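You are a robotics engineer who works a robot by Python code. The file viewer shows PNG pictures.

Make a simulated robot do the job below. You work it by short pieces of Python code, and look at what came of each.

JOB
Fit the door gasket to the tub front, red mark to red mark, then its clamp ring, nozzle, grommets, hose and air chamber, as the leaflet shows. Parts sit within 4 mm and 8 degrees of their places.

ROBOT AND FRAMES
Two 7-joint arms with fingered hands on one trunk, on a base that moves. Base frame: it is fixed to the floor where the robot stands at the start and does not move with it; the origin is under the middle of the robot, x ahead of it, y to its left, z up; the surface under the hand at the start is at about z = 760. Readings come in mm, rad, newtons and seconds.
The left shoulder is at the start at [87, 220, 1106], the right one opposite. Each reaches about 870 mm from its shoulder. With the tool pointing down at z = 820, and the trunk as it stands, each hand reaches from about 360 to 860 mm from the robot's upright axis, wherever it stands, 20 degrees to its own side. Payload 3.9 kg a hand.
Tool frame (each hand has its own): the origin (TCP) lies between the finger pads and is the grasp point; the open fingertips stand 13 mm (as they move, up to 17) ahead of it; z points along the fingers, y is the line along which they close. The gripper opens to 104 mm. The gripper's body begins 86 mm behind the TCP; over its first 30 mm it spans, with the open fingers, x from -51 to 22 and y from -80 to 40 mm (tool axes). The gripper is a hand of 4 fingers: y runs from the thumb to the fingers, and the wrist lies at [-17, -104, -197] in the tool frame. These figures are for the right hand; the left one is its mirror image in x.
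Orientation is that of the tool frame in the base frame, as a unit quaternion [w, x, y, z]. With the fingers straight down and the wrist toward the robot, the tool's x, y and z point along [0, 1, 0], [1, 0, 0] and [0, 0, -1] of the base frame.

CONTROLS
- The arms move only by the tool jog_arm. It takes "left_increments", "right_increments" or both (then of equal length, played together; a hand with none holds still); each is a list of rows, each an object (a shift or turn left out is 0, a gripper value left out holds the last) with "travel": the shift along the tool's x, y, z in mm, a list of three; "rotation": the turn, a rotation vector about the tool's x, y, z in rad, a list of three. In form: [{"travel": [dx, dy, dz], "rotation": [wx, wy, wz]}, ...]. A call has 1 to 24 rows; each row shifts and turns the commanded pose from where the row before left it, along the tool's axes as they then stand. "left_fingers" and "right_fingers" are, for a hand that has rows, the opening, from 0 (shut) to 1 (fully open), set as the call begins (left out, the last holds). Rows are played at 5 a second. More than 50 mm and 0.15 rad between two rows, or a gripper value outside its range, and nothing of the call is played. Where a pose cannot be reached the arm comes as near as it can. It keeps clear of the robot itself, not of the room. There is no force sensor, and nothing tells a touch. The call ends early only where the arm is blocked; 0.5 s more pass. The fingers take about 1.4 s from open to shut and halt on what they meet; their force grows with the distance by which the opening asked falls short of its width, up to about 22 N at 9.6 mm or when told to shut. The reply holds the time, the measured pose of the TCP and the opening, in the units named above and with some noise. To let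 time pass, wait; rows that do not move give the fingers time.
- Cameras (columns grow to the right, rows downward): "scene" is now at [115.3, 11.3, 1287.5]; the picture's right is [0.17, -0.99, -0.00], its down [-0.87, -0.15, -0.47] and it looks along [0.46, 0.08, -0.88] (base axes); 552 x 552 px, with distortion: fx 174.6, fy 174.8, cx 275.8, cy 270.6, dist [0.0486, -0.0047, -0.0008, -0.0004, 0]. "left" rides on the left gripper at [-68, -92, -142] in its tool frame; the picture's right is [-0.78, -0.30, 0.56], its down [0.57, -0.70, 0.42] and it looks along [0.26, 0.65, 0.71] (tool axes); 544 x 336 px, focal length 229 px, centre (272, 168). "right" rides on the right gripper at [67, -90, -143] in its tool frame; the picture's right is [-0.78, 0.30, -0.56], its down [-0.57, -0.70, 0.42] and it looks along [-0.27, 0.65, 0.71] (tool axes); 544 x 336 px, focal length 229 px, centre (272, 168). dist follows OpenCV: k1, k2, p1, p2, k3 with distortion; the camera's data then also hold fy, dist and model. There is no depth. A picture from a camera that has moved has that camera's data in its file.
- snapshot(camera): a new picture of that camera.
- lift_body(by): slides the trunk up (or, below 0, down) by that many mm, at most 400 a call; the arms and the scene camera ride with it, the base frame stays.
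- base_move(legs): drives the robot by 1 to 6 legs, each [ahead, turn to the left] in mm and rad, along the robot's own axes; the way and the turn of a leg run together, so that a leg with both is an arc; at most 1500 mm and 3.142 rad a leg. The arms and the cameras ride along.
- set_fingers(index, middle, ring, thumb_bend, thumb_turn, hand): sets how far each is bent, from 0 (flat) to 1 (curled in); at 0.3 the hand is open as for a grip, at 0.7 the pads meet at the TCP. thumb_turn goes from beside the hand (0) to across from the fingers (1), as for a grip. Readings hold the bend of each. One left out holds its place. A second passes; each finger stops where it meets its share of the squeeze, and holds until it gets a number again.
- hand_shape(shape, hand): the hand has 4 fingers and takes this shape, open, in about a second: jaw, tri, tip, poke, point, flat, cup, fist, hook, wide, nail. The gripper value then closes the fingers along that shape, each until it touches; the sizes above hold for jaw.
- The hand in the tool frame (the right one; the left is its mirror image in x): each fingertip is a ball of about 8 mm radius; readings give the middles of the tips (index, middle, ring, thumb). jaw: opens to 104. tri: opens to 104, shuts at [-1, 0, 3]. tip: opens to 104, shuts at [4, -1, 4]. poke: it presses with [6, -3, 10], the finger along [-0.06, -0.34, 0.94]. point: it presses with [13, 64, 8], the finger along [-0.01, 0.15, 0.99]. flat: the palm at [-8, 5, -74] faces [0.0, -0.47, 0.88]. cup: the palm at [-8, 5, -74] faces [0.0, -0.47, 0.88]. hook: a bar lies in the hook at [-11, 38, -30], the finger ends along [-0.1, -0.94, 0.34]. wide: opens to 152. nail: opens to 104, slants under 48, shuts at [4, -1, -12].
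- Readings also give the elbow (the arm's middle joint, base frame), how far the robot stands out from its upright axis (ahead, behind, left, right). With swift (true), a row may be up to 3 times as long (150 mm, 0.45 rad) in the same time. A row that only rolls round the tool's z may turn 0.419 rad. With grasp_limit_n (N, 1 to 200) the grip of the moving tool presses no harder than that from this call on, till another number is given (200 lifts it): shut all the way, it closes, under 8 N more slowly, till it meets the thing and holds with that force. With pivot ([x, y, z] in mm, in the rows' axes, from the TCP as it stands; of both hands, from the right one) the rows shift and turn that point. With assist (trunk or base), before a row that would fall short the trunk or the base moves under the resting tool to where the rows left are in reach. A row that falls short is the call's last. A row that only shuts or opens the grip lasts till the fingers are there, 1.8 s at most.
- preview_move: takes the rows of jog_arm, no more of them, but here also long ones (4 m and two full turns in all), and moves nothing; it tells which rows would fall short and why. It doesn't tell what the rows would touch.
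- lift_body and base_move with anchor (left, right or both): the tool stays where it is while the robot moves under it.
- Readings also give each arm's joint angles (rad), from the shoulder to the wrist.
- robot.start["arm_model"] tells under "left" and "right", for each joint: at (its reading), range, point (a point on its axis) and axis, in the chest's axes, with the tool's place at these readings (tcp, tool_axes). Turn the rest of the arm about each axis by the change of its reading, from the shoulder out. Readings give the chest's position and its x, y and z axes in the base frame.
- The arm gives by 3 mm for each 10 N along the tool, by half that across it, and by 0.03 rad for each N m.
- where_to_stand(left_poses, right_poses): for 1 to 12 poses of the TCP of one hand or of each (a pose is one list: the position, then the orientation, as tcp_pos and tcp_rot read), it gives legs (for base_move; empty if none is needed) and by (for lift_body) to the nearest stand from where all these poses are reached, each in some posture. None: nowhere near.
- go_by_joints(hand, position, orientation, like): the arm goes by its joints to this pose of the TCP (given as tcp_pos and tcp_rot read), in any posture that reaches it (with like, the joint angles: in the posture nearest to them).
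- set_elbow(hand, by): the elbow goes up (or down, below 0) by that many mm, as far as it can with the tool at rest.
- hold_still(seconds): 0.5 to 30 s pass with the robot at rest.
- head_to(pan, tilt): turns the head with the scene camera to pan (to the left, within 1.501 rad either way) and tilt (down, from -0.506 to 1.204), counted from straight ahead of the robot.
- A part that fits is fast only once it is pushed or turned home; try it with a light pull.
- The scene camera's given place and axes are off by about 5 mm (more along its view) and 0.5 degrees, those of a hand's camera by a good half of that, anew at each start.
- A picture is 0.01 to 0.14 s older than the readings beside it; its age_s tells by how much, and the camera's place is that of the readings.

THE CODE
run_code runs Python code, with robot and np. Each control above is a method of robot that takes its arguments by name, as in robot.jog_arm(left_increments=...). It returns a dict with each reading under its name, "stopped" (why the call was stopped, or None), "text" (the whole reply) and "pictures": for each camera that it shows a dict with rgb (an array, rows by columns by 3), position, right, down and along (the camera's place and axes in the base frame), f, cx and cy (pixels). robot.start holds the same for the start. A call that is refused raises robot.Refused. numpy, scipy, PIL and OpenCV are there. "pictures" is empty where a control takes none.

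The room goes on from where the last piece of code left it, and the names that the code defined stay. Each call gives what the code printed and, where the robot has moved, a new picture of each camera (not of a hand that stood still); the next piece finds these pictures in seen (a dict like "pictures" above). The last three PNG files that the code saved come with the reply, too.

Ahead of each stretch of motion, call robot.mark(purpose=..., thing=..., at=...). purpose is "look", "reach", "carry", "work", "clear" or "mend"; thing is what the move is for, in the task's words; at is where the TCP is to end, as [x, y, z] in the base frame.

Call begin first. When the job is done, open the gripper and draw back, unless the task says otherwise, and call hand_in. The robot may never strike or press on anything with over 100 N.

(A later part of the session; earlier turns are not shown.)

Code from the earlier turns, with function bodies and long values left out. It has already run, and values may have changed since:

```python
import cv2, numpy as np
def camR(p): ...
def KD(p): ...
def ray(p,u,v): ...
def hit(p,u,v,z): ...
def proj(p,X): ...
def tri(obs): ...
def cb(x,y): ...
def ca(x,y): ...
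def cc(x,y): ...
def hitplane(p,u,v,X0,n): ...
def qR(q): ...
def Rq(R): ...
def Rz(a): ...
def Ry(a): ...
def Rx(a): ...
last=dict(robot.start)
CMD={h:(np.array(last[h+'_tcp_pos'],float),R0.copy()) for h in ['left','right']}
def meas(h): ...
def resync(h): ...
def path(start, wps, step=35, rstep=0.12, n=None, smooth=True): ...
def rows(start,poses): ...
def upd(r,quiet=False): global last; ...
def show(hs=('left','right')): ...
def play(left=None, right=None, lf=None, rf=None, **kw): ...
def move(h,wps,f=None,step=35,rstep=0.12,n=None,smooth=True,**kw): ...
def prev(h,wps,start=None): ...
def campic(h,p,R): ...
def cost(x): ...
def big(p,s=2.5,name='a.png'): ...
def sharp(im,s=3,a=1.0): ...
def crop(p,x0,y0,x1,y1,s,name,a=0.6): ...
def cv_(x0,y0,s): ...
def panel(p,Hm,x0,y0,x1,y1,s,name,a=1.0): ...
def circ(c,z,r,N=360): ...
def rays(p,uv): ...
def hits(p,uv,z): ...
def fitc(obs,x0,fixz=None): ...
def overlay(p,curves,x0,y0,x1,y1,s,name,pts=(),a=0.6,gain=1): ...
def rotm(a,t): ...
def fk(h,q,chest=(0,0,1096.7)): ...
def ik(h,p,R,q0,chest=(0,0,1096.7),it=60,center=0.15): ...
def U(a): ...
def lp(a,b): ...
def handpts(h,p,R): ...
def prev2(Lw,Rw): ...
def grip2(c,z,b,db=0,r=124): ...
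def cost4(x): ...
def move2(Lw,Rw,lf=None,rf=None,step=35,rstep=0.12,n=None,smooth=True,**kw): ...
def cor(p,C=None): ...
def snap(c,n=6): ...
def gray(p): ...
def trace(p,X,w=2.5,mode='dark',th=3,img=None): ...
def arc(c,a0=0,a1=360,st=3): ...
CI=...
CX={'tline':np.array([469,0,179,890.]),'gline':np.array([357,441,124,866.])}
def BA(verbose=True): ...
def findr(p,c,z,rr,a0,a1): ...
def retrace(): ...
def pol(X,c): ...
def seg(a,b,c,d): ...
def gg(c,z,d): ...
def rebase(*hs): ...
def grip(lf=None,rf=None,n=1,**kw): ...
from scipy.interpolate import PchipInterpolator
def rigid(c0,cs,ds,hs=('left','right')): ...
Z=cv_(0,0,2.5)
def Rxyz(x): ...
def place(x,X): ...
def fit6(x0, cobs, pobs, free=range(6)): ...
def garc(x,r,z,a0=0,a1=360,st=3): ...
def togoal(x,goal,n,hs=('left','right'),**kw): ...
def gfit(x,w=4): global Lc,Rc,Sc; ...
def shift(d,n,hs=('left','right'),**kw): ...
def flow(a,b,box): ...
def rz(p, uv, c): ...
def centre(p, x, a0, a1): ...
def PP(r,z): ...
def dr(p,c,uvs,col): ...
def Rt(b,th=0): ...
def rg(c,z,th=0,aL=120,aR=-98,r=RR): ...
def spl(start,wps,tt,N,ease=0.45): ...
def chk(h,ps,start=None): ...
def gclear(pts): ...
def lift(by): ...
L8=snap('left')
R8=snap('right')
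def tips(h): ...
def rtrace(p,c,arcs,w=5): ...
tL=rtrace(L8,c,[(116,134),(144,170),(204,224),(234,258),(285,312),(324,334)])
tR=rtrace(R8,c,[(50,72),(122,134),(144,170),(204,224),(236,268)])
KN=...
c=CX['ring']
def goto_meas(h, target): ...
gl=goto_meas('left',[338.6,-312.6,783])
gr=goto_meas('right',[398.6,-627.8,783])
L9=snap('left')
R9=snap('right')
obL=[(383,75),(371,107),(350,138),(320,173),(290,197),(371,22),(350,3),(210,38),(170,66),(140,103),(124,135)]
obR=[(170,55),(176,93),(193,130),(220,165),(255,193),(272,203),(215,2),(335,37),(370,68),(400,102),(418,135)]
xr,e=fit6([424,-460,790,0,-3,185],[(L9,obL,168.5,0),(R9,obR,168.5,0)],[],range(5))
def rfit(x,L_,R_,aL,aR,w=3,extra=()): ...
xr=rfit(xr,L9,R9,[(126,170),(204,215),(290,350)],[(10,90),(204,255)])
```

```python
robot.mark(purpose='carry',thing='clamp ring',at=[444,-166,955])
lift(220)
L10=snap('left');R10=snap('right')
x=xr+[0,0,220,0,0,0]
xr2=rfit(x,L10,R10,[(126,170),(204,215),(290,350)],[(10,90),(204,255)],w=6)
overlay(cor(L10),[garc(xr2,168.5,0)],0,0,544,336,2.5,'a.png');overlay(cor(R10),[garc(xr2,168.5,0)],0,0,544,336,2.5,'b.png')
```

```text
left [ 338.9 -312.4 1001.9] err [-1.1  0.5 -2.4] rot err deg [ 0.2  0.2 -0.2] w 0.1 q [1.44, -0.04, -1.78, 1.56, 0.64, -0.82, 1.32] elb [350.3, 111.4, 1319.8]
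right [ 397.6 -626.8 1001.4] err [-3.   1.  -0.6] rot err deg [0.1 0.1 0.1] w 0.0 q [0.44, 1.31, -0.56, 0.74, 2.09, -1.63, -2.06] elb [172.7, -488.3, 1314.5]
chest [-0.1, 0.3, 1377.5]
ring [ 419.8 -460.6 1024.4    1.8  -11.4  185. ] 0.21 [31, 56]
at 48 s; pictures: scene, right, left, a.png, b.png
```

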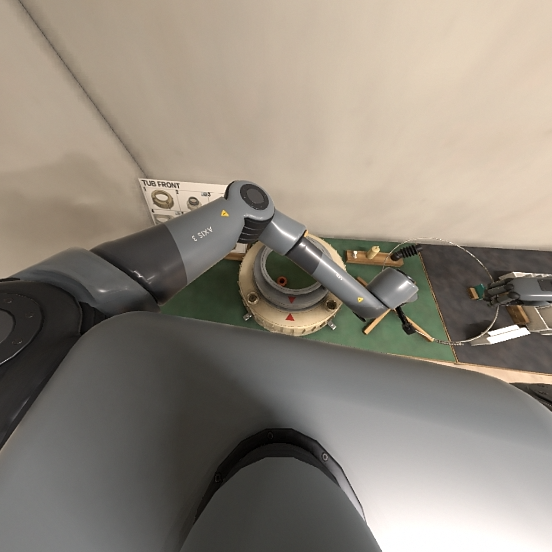

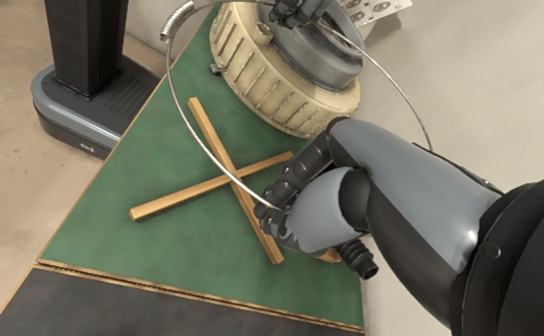

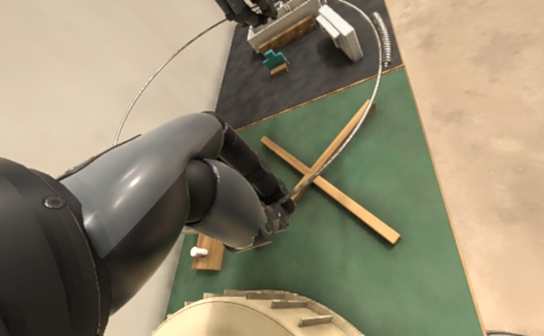

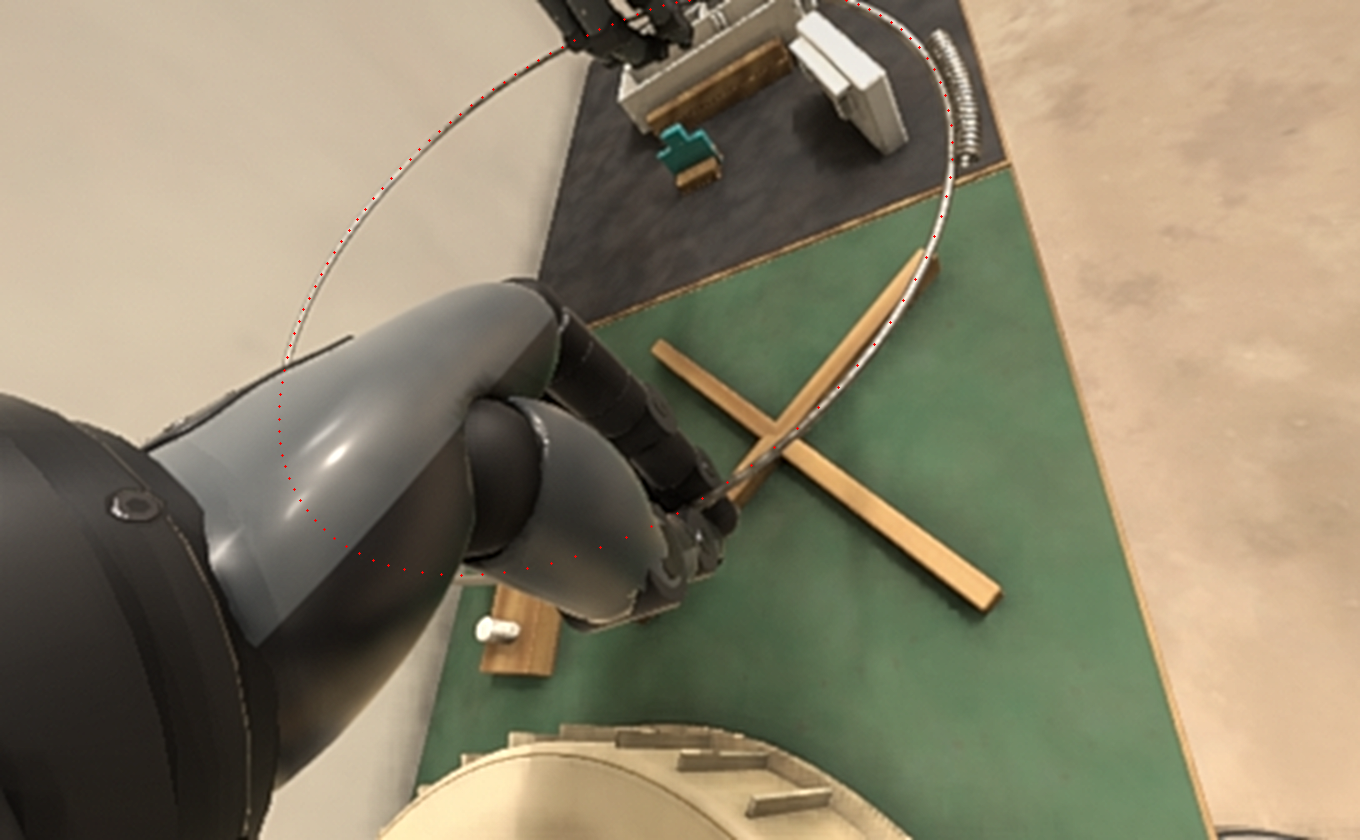

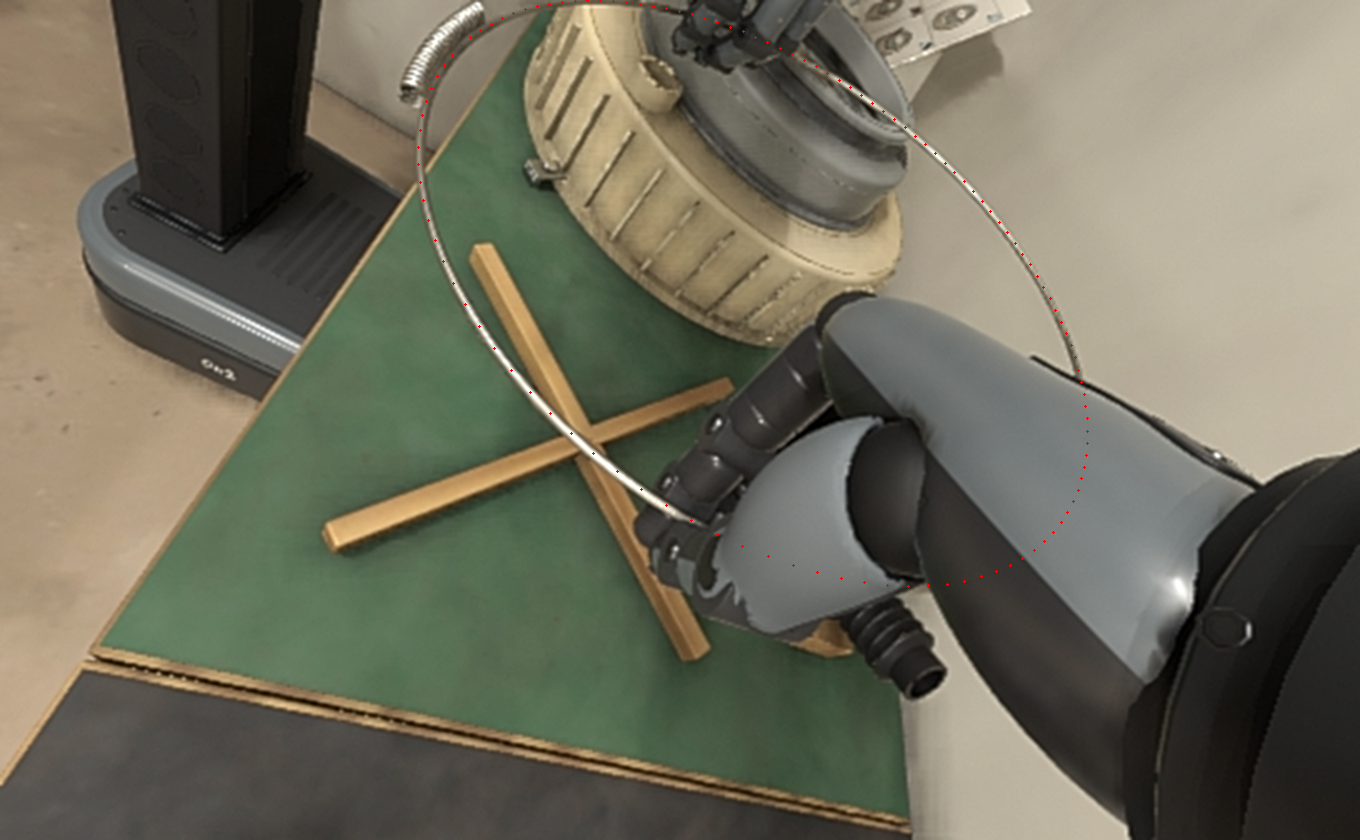

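```python
def inpart(p,uv,x,z=0):
    q=cor(p);R=Rxyz(x);d=ray(q,*uv)@R;o=(q['position']-x[:3])@R;X=o+d*(z-o[2])/d[2];return pol(X,np.zeros(3))
print([inpart(L10,Z(*a),xr2,3) for a in [(938,34),(968,160)]],[inpart(R10,Z(*a),xr2,3) for a in [(478,10),(410,97)]])
X1,e=tri([(cor(L10),*Z(938,34)),(cor(R10),*Z(410,97))]);X2,e2=tri([(cor(L10),*Z(968,160)),(cor(R10),*Z(478,10))])
print(pol((X1-xr2[:3])@Rxyz(xr2),np.zeros(3)),pol((X2-xr2[:3])@Rxyz(xr2),np.zeros(3)))
tc=np.array([467.3,1.0,0])
def carry(x,keys,tt,N,hs=('left','right'),ease=0.45):
    s=np.arange(1,N+1)/N;s=np.clip((1-ease)*s+ease*s*s*(3-2*s),0,1)
    K_=PchipInterpolator(tt,np.array([x]+list(keys),float))(s)
    return rigid(x[:3],K_[:,:3],[Rxyz(k)@Rxyz(x).T for k in K_],hs)
W_=carry(xr2,[[448,-290,1030,1,-8,184.7],[465,-70,1026,.5,-5,184.2],[tc[0],tc[1],1008,0.3,-4.4,184]],[0,.38,.8,1],18)
for h in W_: chk(h,W_[h]);print([np.round(p[0]).tolist() for p in W_[h][::3]],W_[h][-1][0])
prev2(W_['left'],W_['right']);
```

```text
[(175.3, 12.3, 3.0), (173.7, -12.7, 3.0)] [(174.2, -13.5, 3.0), (173.1, 11.7, 3.0)]
(173.9, 11.8, 3.7) (173.6, -13.1, 3.8)
left 18 max step 38.4 0.01
[[343.0, -298.0, 1005.0], [355.0, -236.0, 1010.0], [367.0, -149.0, 1013.0], [377.0, -41.0, 1014.0], [385.0, 62.0, 1012.0], [387.0, 125.0, 1003.0]] [388.1 149.7 994.2]
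right 18 max step 38.3 0.01
[[403.0, -613.0, 1003.0], [415.0, -551.0, 1008.0], [426.0, -465.0, 1011.0], [435.0, -356.0, 1012.0], [441.0, -254.0, 1010.0], [443.0, -191.0, 1001.0]] [ 442.7 -166.3  992.3]
every row is in reach
left fingertips at the last pose, as now bent (base frame): [[383.0, 144.0, 991.0], [399.0, 152.0, 989.0], [412.0, 166.0, 991.0], [387.0, 153.0, 992.0]]
right fingertips at the last pose, as now bent (base frame): [[433.0, -163.0, 990.0], [451.0, -163.0, 989.0], [470.0, -168.0, 990.0], [440.0, -169.0, 992.0]]
at 48 s; pictures: scene
```

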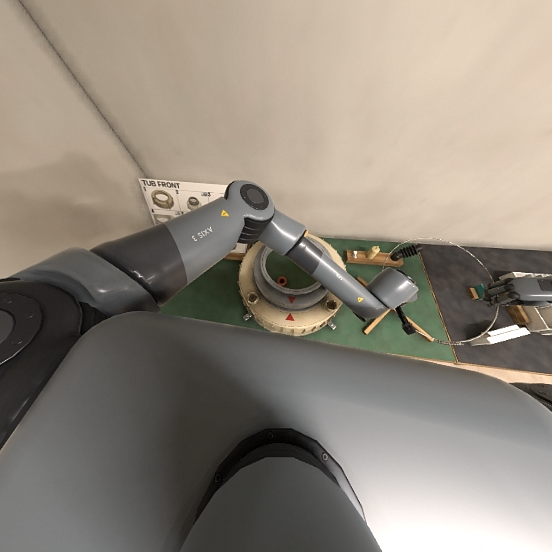

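```python
play(W_['left'],W_['right'])
L11=snap('left');R11=snap('right');S11=snap('scene')
xr3=np.array([tc[0],tc[1],1008,0.3,-4.4,184])
xg=np.array([tc[0],tc[1],977,0,0,184])
cv=[garc(xr3,168.5,0),garc(xg,126.3,0)]
overlay(cor(L11),cv,0,0,544,336,2.5,'a.png');overlay(cor(R11),cv,0,0,544,336,2.5,'b.png');overlay(cor(S11),cv,200,190,400,350,6,'c.png')
```

```text
left [388.8 150.8 993.4] err [ 0.7  1.1 -0.8] rot err deg [ 0.   0.1 -0.2] w 0.1 q [1.53, 1.38, -2.36, 2.26, 0.5, -0.09, 0.82] elb [243.9, 459.7, 1441.6]
right [ 440.6 -165.   993.1] err [-2.1  1.3  0.8] rot err deg [ 0.2 -0.2  0.2] w 0.0 q [0.5, 1.18, -0.84, 2.05, 1.59, -0.98, -0.66] elb [192.5, -470.4, 1279.3]
at 52 s; pictures: scene, right, left, a.png, b.png, c.png
```

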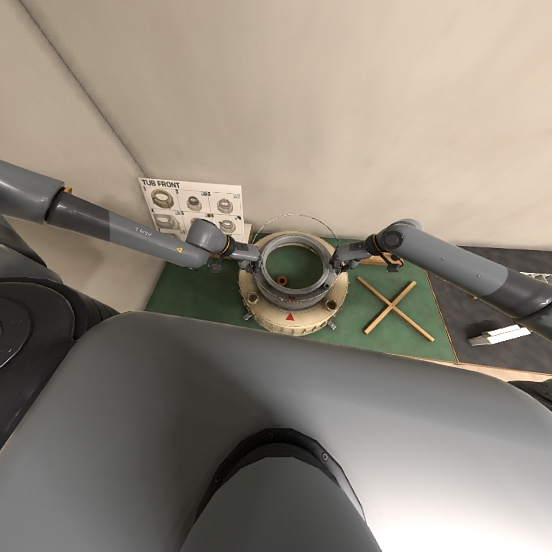

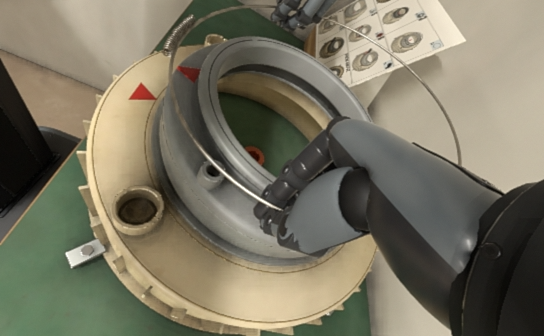

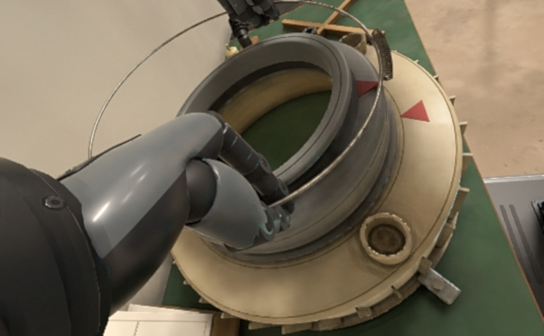

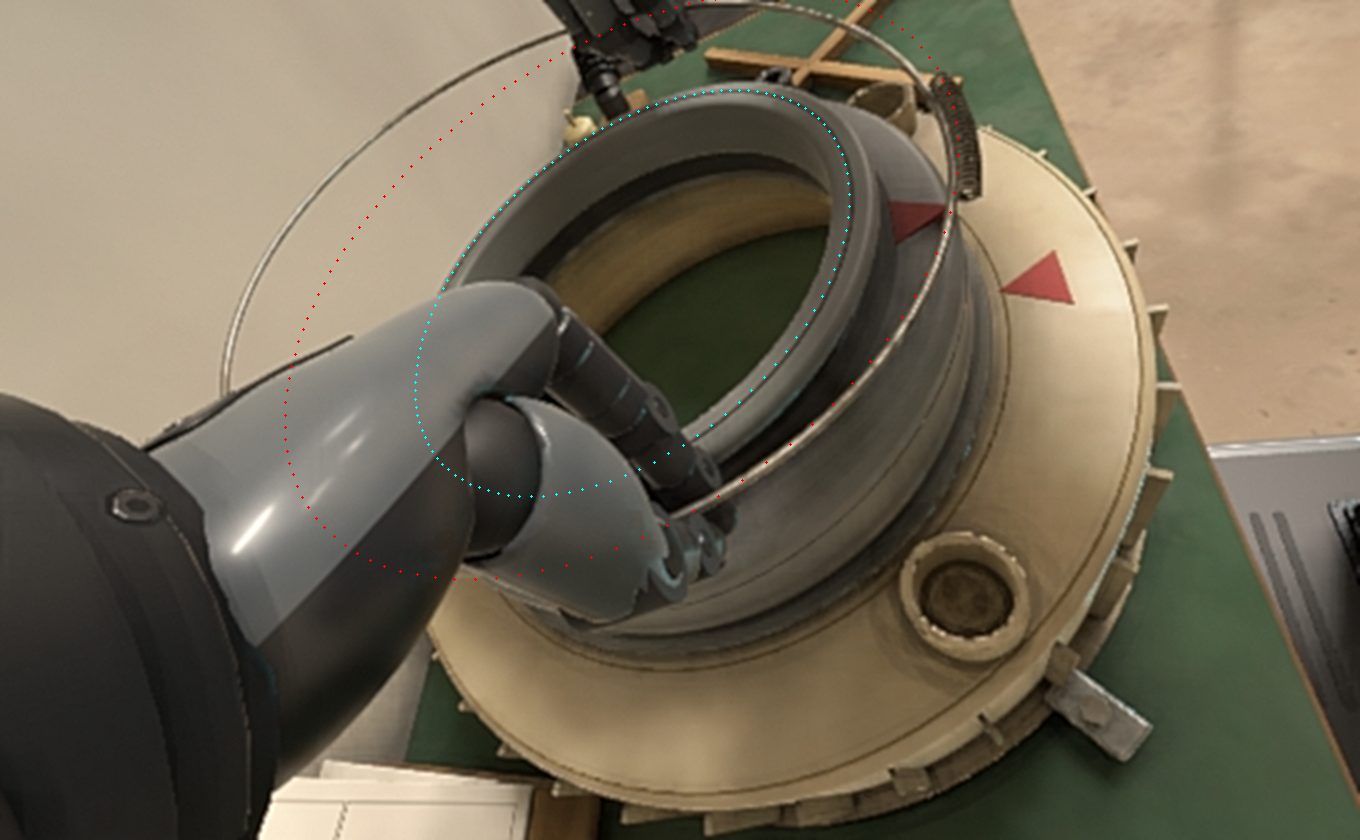

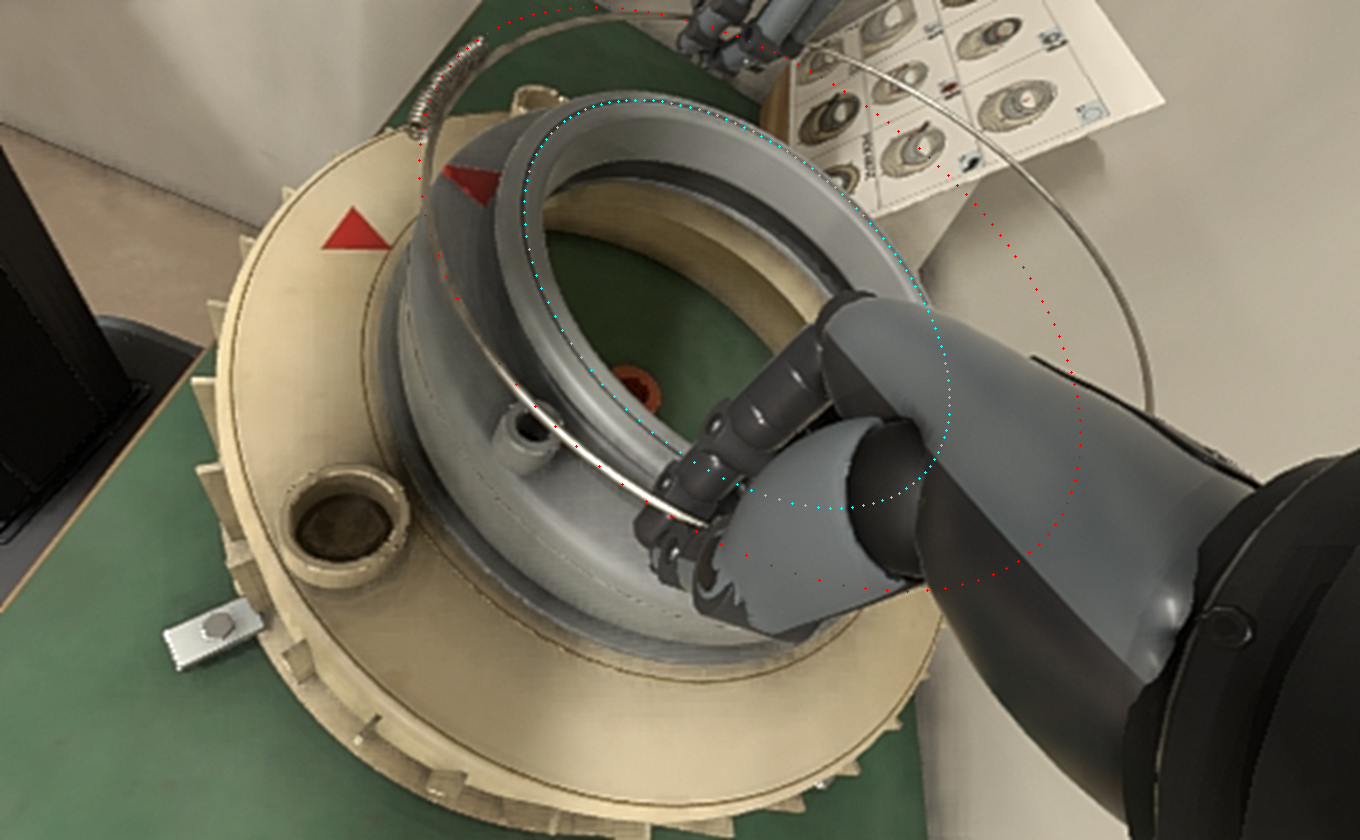

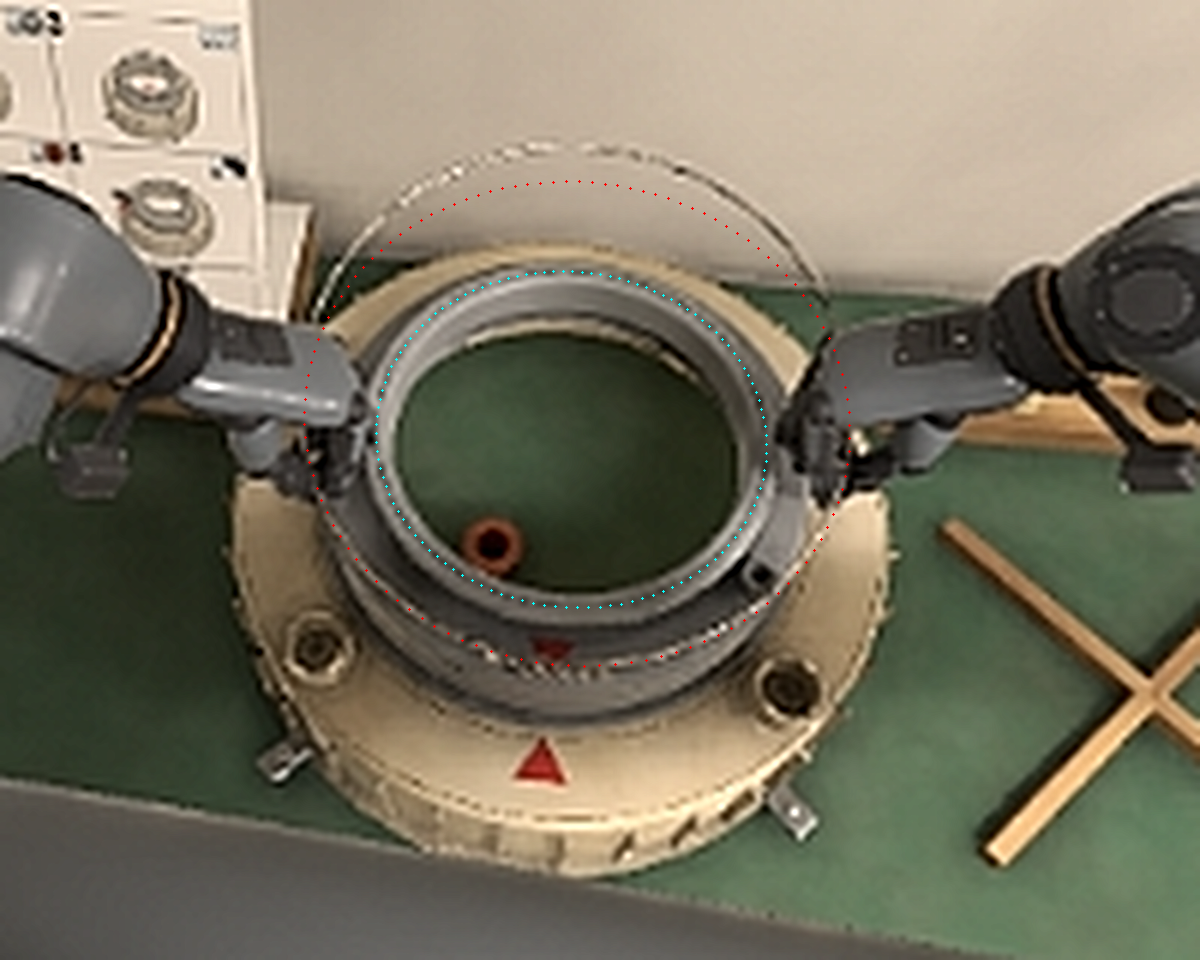

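```python
obL=[Z(*a) for a in [(226,380),(255,275),(350,160),(470,75),(560,36),(790,7),(880,42),(945,240),(900,335),(820,420),(730,487)]]
obR=[Z(*a) for a in [(1148,400),(1110,280),(1020,172),(900,85),(620,17),(520,42),(432,220),(470,325),(560,435),(650,498)]]
xr3,e=fit6([467,1,1020,2,-15,184],[(L11,obL,168.5,0),(R11,obR,168.5,0)],[],range(5));print(xr3,e)
print(last['left_fingertips'],last['left_bend'],last['right_fingertips'],last['right_bend'])
for h,a in (('left',120),('right',-98)):
    p,R=meas(h);print(h,(garc(xr3,168.5,0,a-12,a+13,6)-p)@R)
def gcen(p,a0,a1,x=None):
    x=np.array([tc[0],tc[1],977,0,0,184]) if x is None else x
    tr=trace(p,garc(x,126.3,0,a0,a1,2),3);xx,e=fit6(x,[(p,tr,126.3,0)],[],[0,1,2]);print('gasket in',p['cam'],xx[:3],e,len(tr));return xx
gcen(L11,130,330);gcen(R11,60,250);
```

```text
[ 467.5    2.3 1017.7    2.1  -11.9  184. ] 1.27
[[-7.5, 3.6, 2.9], [11.1, 2.9, 3.0], [29.1, -1.1, 0.5], [0.8, -4.4, 0.9]] [0.71, 0.71, 0.72, 0.72, 1.0] [[7.3, 1.6, 4.2], [-11.0, 5.8, 3.0], [-28.6, -2.6, -0.1], [-1.1, -1.9, 0.7]] [0.71, 0.71, 0.72, 0.72, 1.0]
left [[ 27.    1.8 -22.9]
 [ 10.4  -0.3 -17.2]
 [ -6.3  -0.5 -11.6]
 [-23.1   1.1  -6.2]
 [-39.6   4.5  -1.1]]
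right [[ 30.6   4.5  -3.7]
 [ 14.    1.8  -8.8]
 [ -2.8   0.8 -14.2]
 [-19.5   1.7 -19.8]
 [-36.    4.5 -25.5]]
gasket in left [466.5   1.1 975.7] 0.05 100
gasket in right [466.9  -0.4 977.6] 0.08 92
at 52 s; pictures: none, as the robot has not moved
```

```python
shift([-1.3,-1.5,-16],3)
upd(robot.set_fingers(ring=0.69,hand='left'));upd(robot.set_fingers(ring=0.69,hand='right'))
print(last['left_fingertips'],last['left_bend'],last['right_fingertips'],last['right_bend'])
L12=snap('left');R12=snap('right');S12=snap('scene')
xr4=np.array([467,.5,990,0,0,184])
cv=[garc(xr4,168.5,0),garc(xg,126.3,0)]
overlay(cor(L12),cv,0,0,544,336,2.5,'a.png');overlay(cor(R12),cv,0,0,544,336,2.5,'b.png')
```

```text
left [385.8 149.2 977.1] err [-1.   1.  -1.1] rot err deg [-0.   0.3 -0.1] w 0.1 q [1.42, 1.36, -2.27, 2.23, 0.47, -0.11, 0.83] elb [246.8, 462.3, 1422.2]
right [ 438.4 -167.   975.8] err [-3.   0.8 -0.5] rot err deg [ 0.2 -0.2  0.2] w 0.0 q [0.49, 1.18, -0.88, 2.03, 1.58, -0.94, -0.69] elb [192.1, -472.2, 1276.3]
[[-7.5, 3.6, 2.9], [11.1, 2.9, 3.0], [29.1, 8.8, -0.3], [0.8, -4.4, 0.9]] [0.71, 0.71, 0.69, 0.72, 1.0] [[7.3, 1.6, 4.2], [-11.0, 5.8, 3.0], [-30.2, 9.0, 0.6], [-1.1, -1.9, 0.7]] [0.71, 0.71, 0.69, 0.72, 1.0]
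at 56 s; pictures: scene, right, left, a.png, b.png
```

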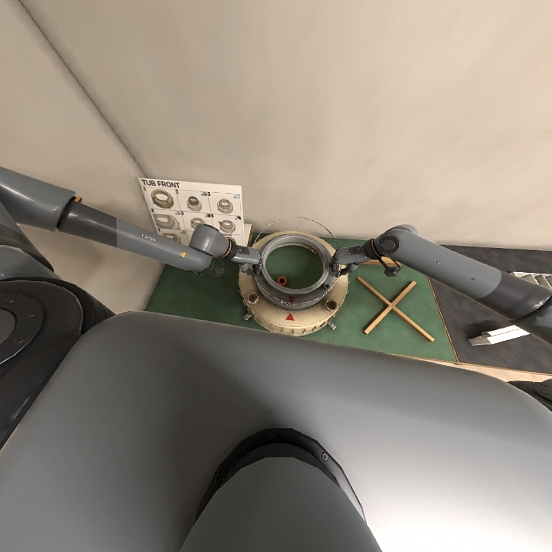

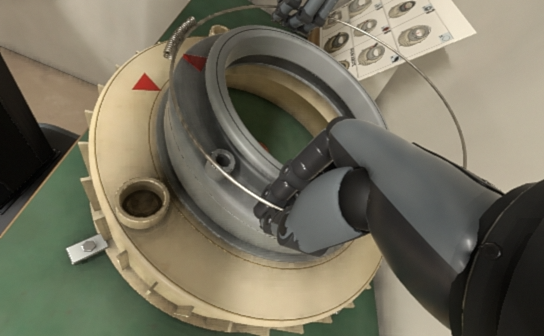

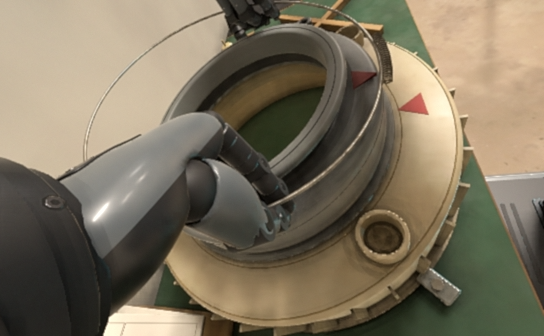

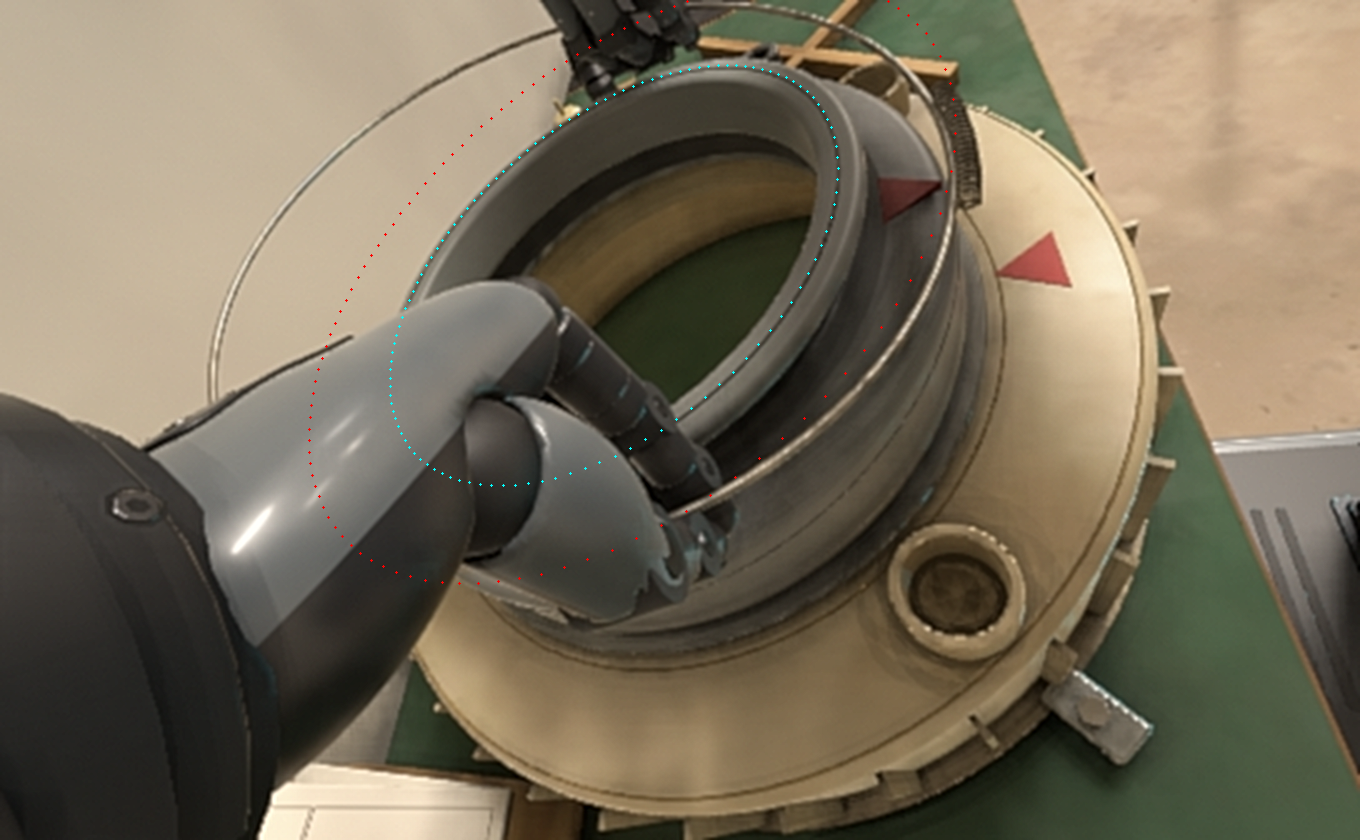

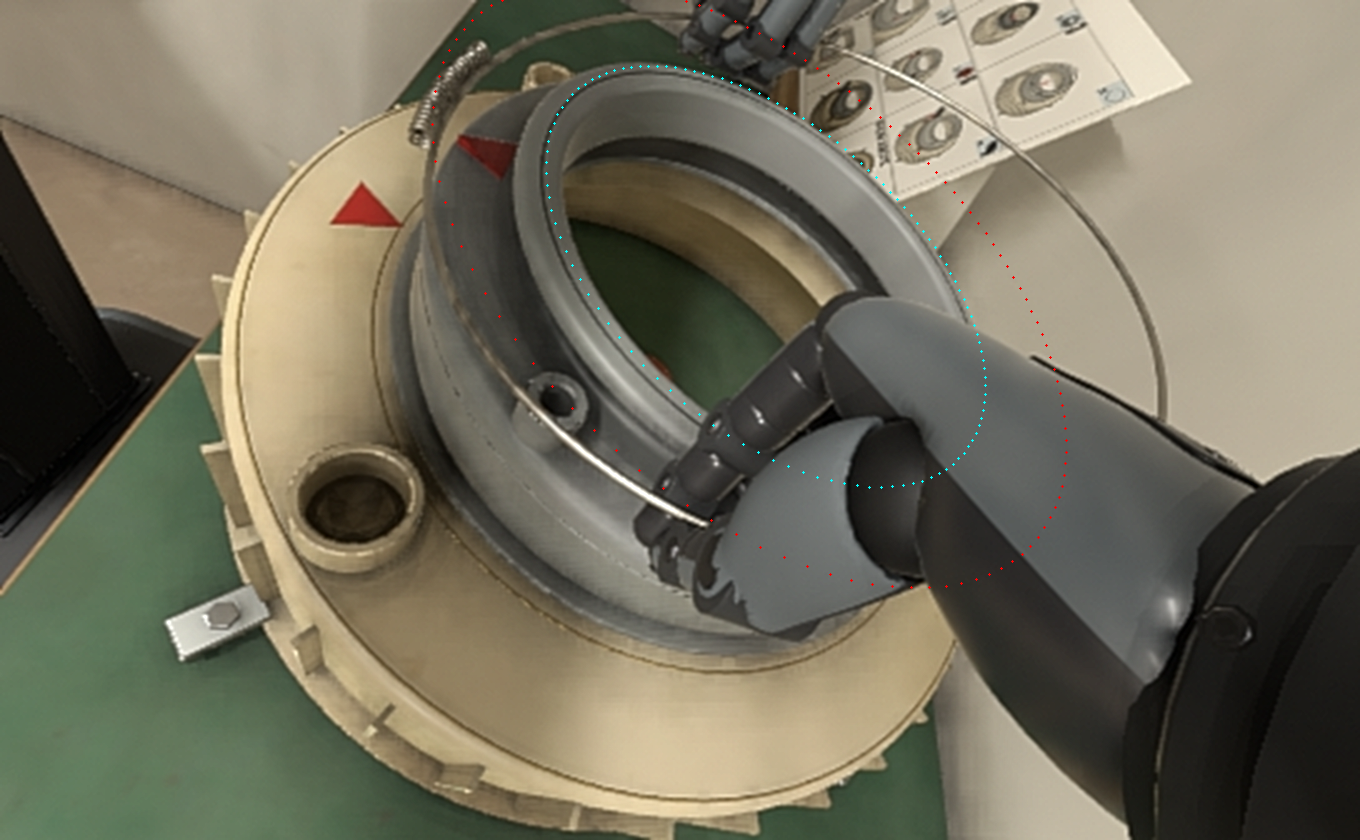

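```python
for h in ('left','right'):
    upd(robot.set_fingers(index=0.702,middle=0.702,ring=0.697,thumb_bend=0.704,hand=h));print(last[h+'_fingertips'],last[h+'_bend'])
L12=snap('left');R12=snap('right');S12=snap('scene')
xr4=np.array([467,.5,985,0,0,184])
cv=[garc(xr4,168.5,0),garc(xg,126.3,0)]
overlay(cor(L12),cv,0,0,544,336,2.5,'a.png');overlay(cor(R12),cv,0,0,544,336,2.5,'b.png')
```

```text
[[-7.1, 7.4, 3.8], [10.7, 8.1, 4.1], [29.1, 8.8, -0.3], [1.0, -8.7, 2.7]] [0.7, 0.7, 0.69, 0.69, 1.0]
[[6.9, 7.9, 5.9], [-10.9, 7.1, 3.9], [-30.2, 9.0, 0.6], [-1.1, -7.5, 3.9]] [0.65, 0.7, 0.69, 0.7, 1.0]
at 58 s; pictures: scene, right, left, a.png, b.png
```

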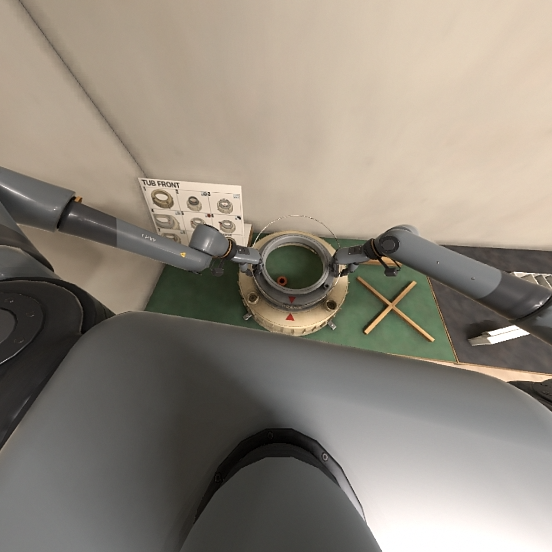

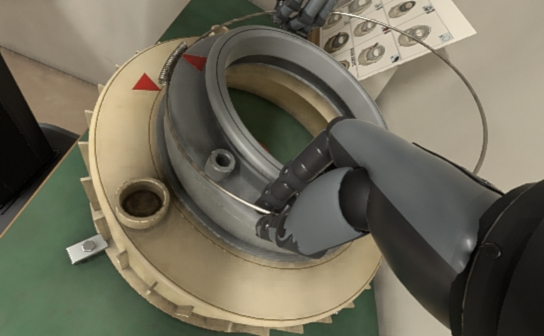

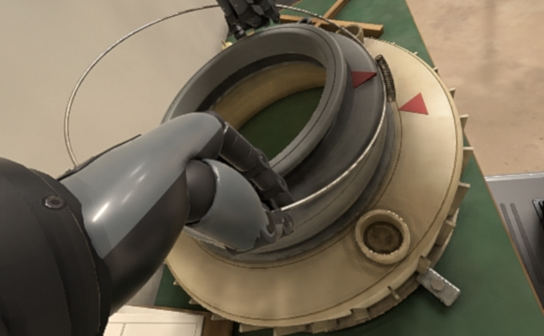

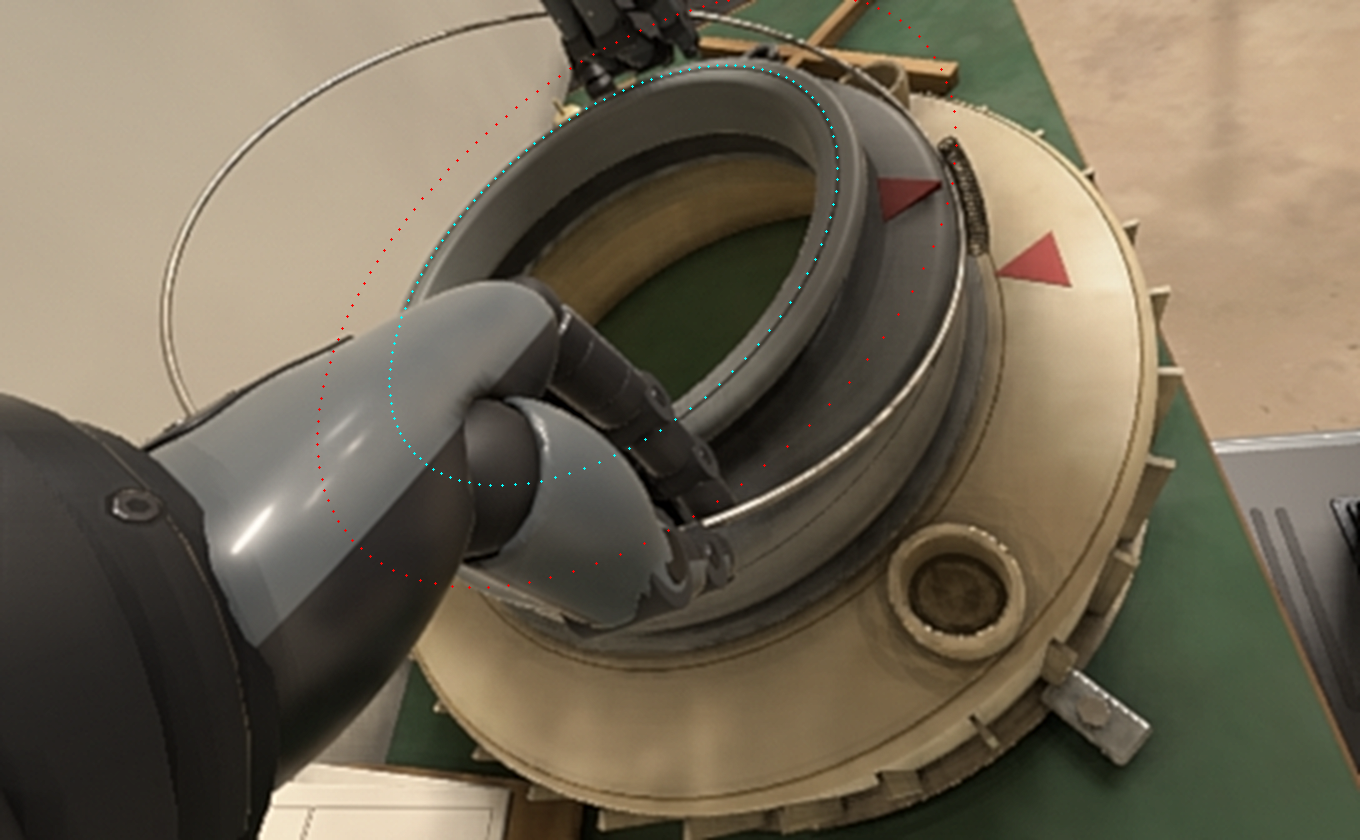

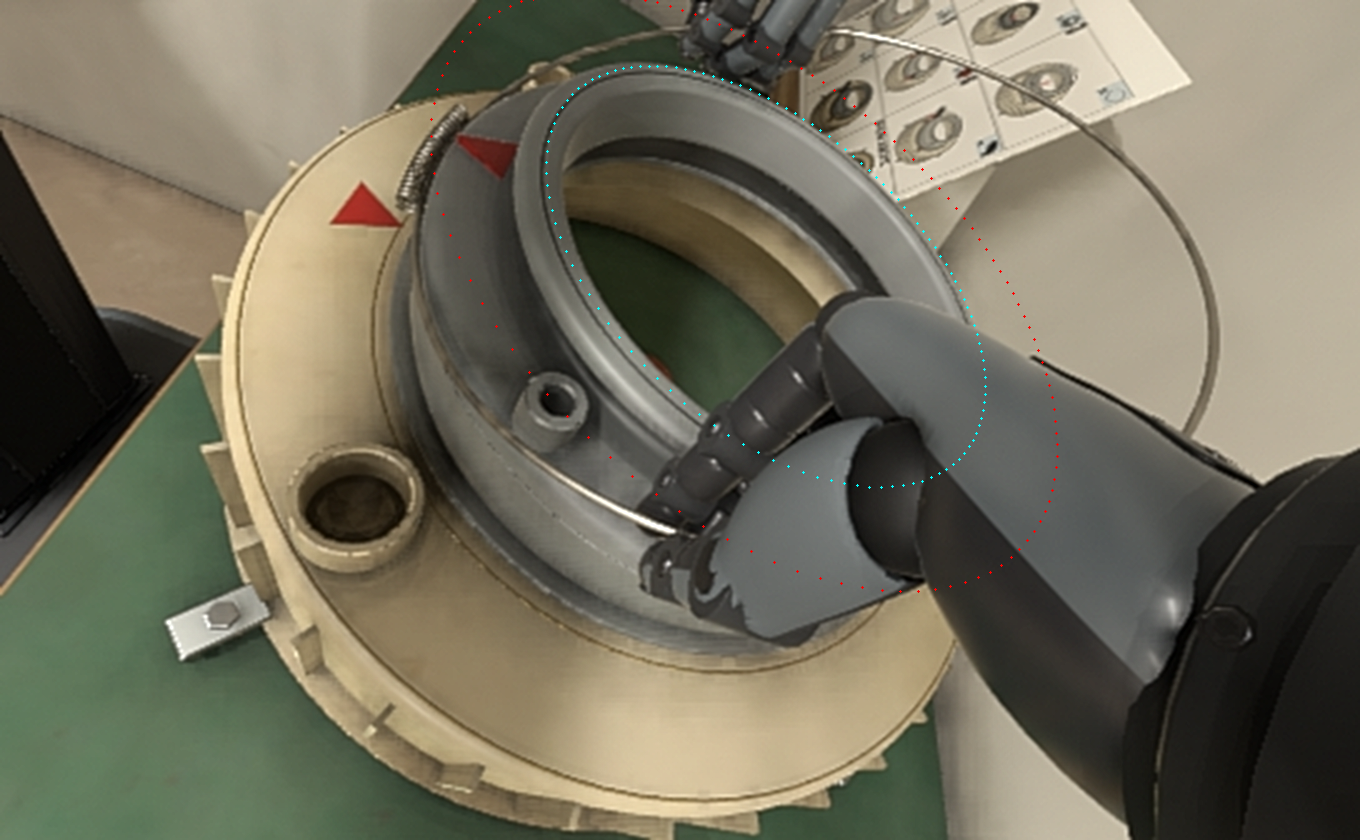

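```python
obL=[Z(*a) for a in [(185,400),(166,310),(200,205),(290,110),(420,44),(530,16),(720,18),(820,55),(890,103),(960,280),(930,360),(860,440),(790,487),(720,519)]]
obR=[Z(*a) for a in [(1195,420),(1214,340),(1185,230),(1100,135),(980,70),(870,36),(640,38),(570,58),(417,260),(440,350),(500,430),(580,490),(650,522)]]
xr4,e=fit6([460,1,1000,2,-25,184],[(L12,obL,168.5,0),(R12,obR,168.5,0)],[],range(5));print(xr4,e)
cob=[(L12,obL,168.5,0),(R12,obR,168.5,0)]
print([inpart(L12,Z(*a),xr4,3.5) for a in [(948,142),(977,250)]],[inpart(R12,Z(*a),xr4,3.5) for a in [(462,112),(405,207)]])
for h,a in (('left',120),('right',-98)):
    p,R=meas(h);print(h,(garc(xr4,168.5,0,a-18,a+19,6)-p)@R)
gl_=gcen(L12,130,330);gr_=gcen(R12,60,250)
print([pol(X,tc) for X in garc(xr4,168.5,0,0,360,15)])
overlay(cor(L12),[garc(xr4,168.5,0)],0,0,544,336,2.5,'a.png');overlay(cor(R12),[garc(xr4,168.5,0)],0,0,544,336,2.5,'b.png')
```

```text
[ 452.5   -4.  1002.5    3.5  -25.4  184. ] 0.72
[(175.0, 12.8, 3.5), (173.1, -11.0, 3.5)] [(174.7, -12.0, 3.5), (173.9, 12.6, 3.5)]
left [[ 32.1   4.9 -24.2]
 [ 17.7   1.6 -14.7]
 [  2.8   0.1  -5.3]
 [-12.3   0.5   3.8]
 [-27.5   2.7  12.5]
 [-42.6   6.6  20.8]
 [-57.4  12.3  28.5]]
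right [[ 50.2   5.6  19.7]
 [ 35.3   0.6  11.5]
 [ 20.3  -2.6   2.9]
 [  5.2  -4.   -6. ]
 [ -9.8  -3.7 -15.3]
 [-24.6  -1.4 -24.7]
 [-38.9   2.6 -34.2]]
gasket in left [467.5   1.8 976.1] 0.08 98
gasket in right [467.5  -3.6 976. ] 1.2 75
[(137.6, -3.0, 1074.7), (136.6, 15.4, 1074.8), (139.2, 33.6, 1070.0), (144.7, 50.9, 1060.5), (151.6, 66.9, 1047.2), (158.5, 81.9, 1030.7), (164.1, 96.0, 1012.4), (167.8, 109.6, 993.3), (169.4, 123.2, 974.9), (169.5, 137.0, 958.4), (168.5, 151.3, 944.9), (167.4, 165.9, 935.3), (167.0, -179.0, 930.2), (167.8, -163.9, 930.1), (169.6, -149.1, 935.0), (172.0, -134.6, 944.4), (174.0, -120.7, 957.8), (174.8, -107.3, 974.2), (173.7, -94.2, 992.6), (170.2, -81.0, 1011.6), (164.4, -67.4, 1030.0), (157.1, -53.1, 1046.6), (149.2, -37.6, 1060.1), (142.2, -20.9, 1069.7)]
at 58 s; pictures: a.png, b.png
```

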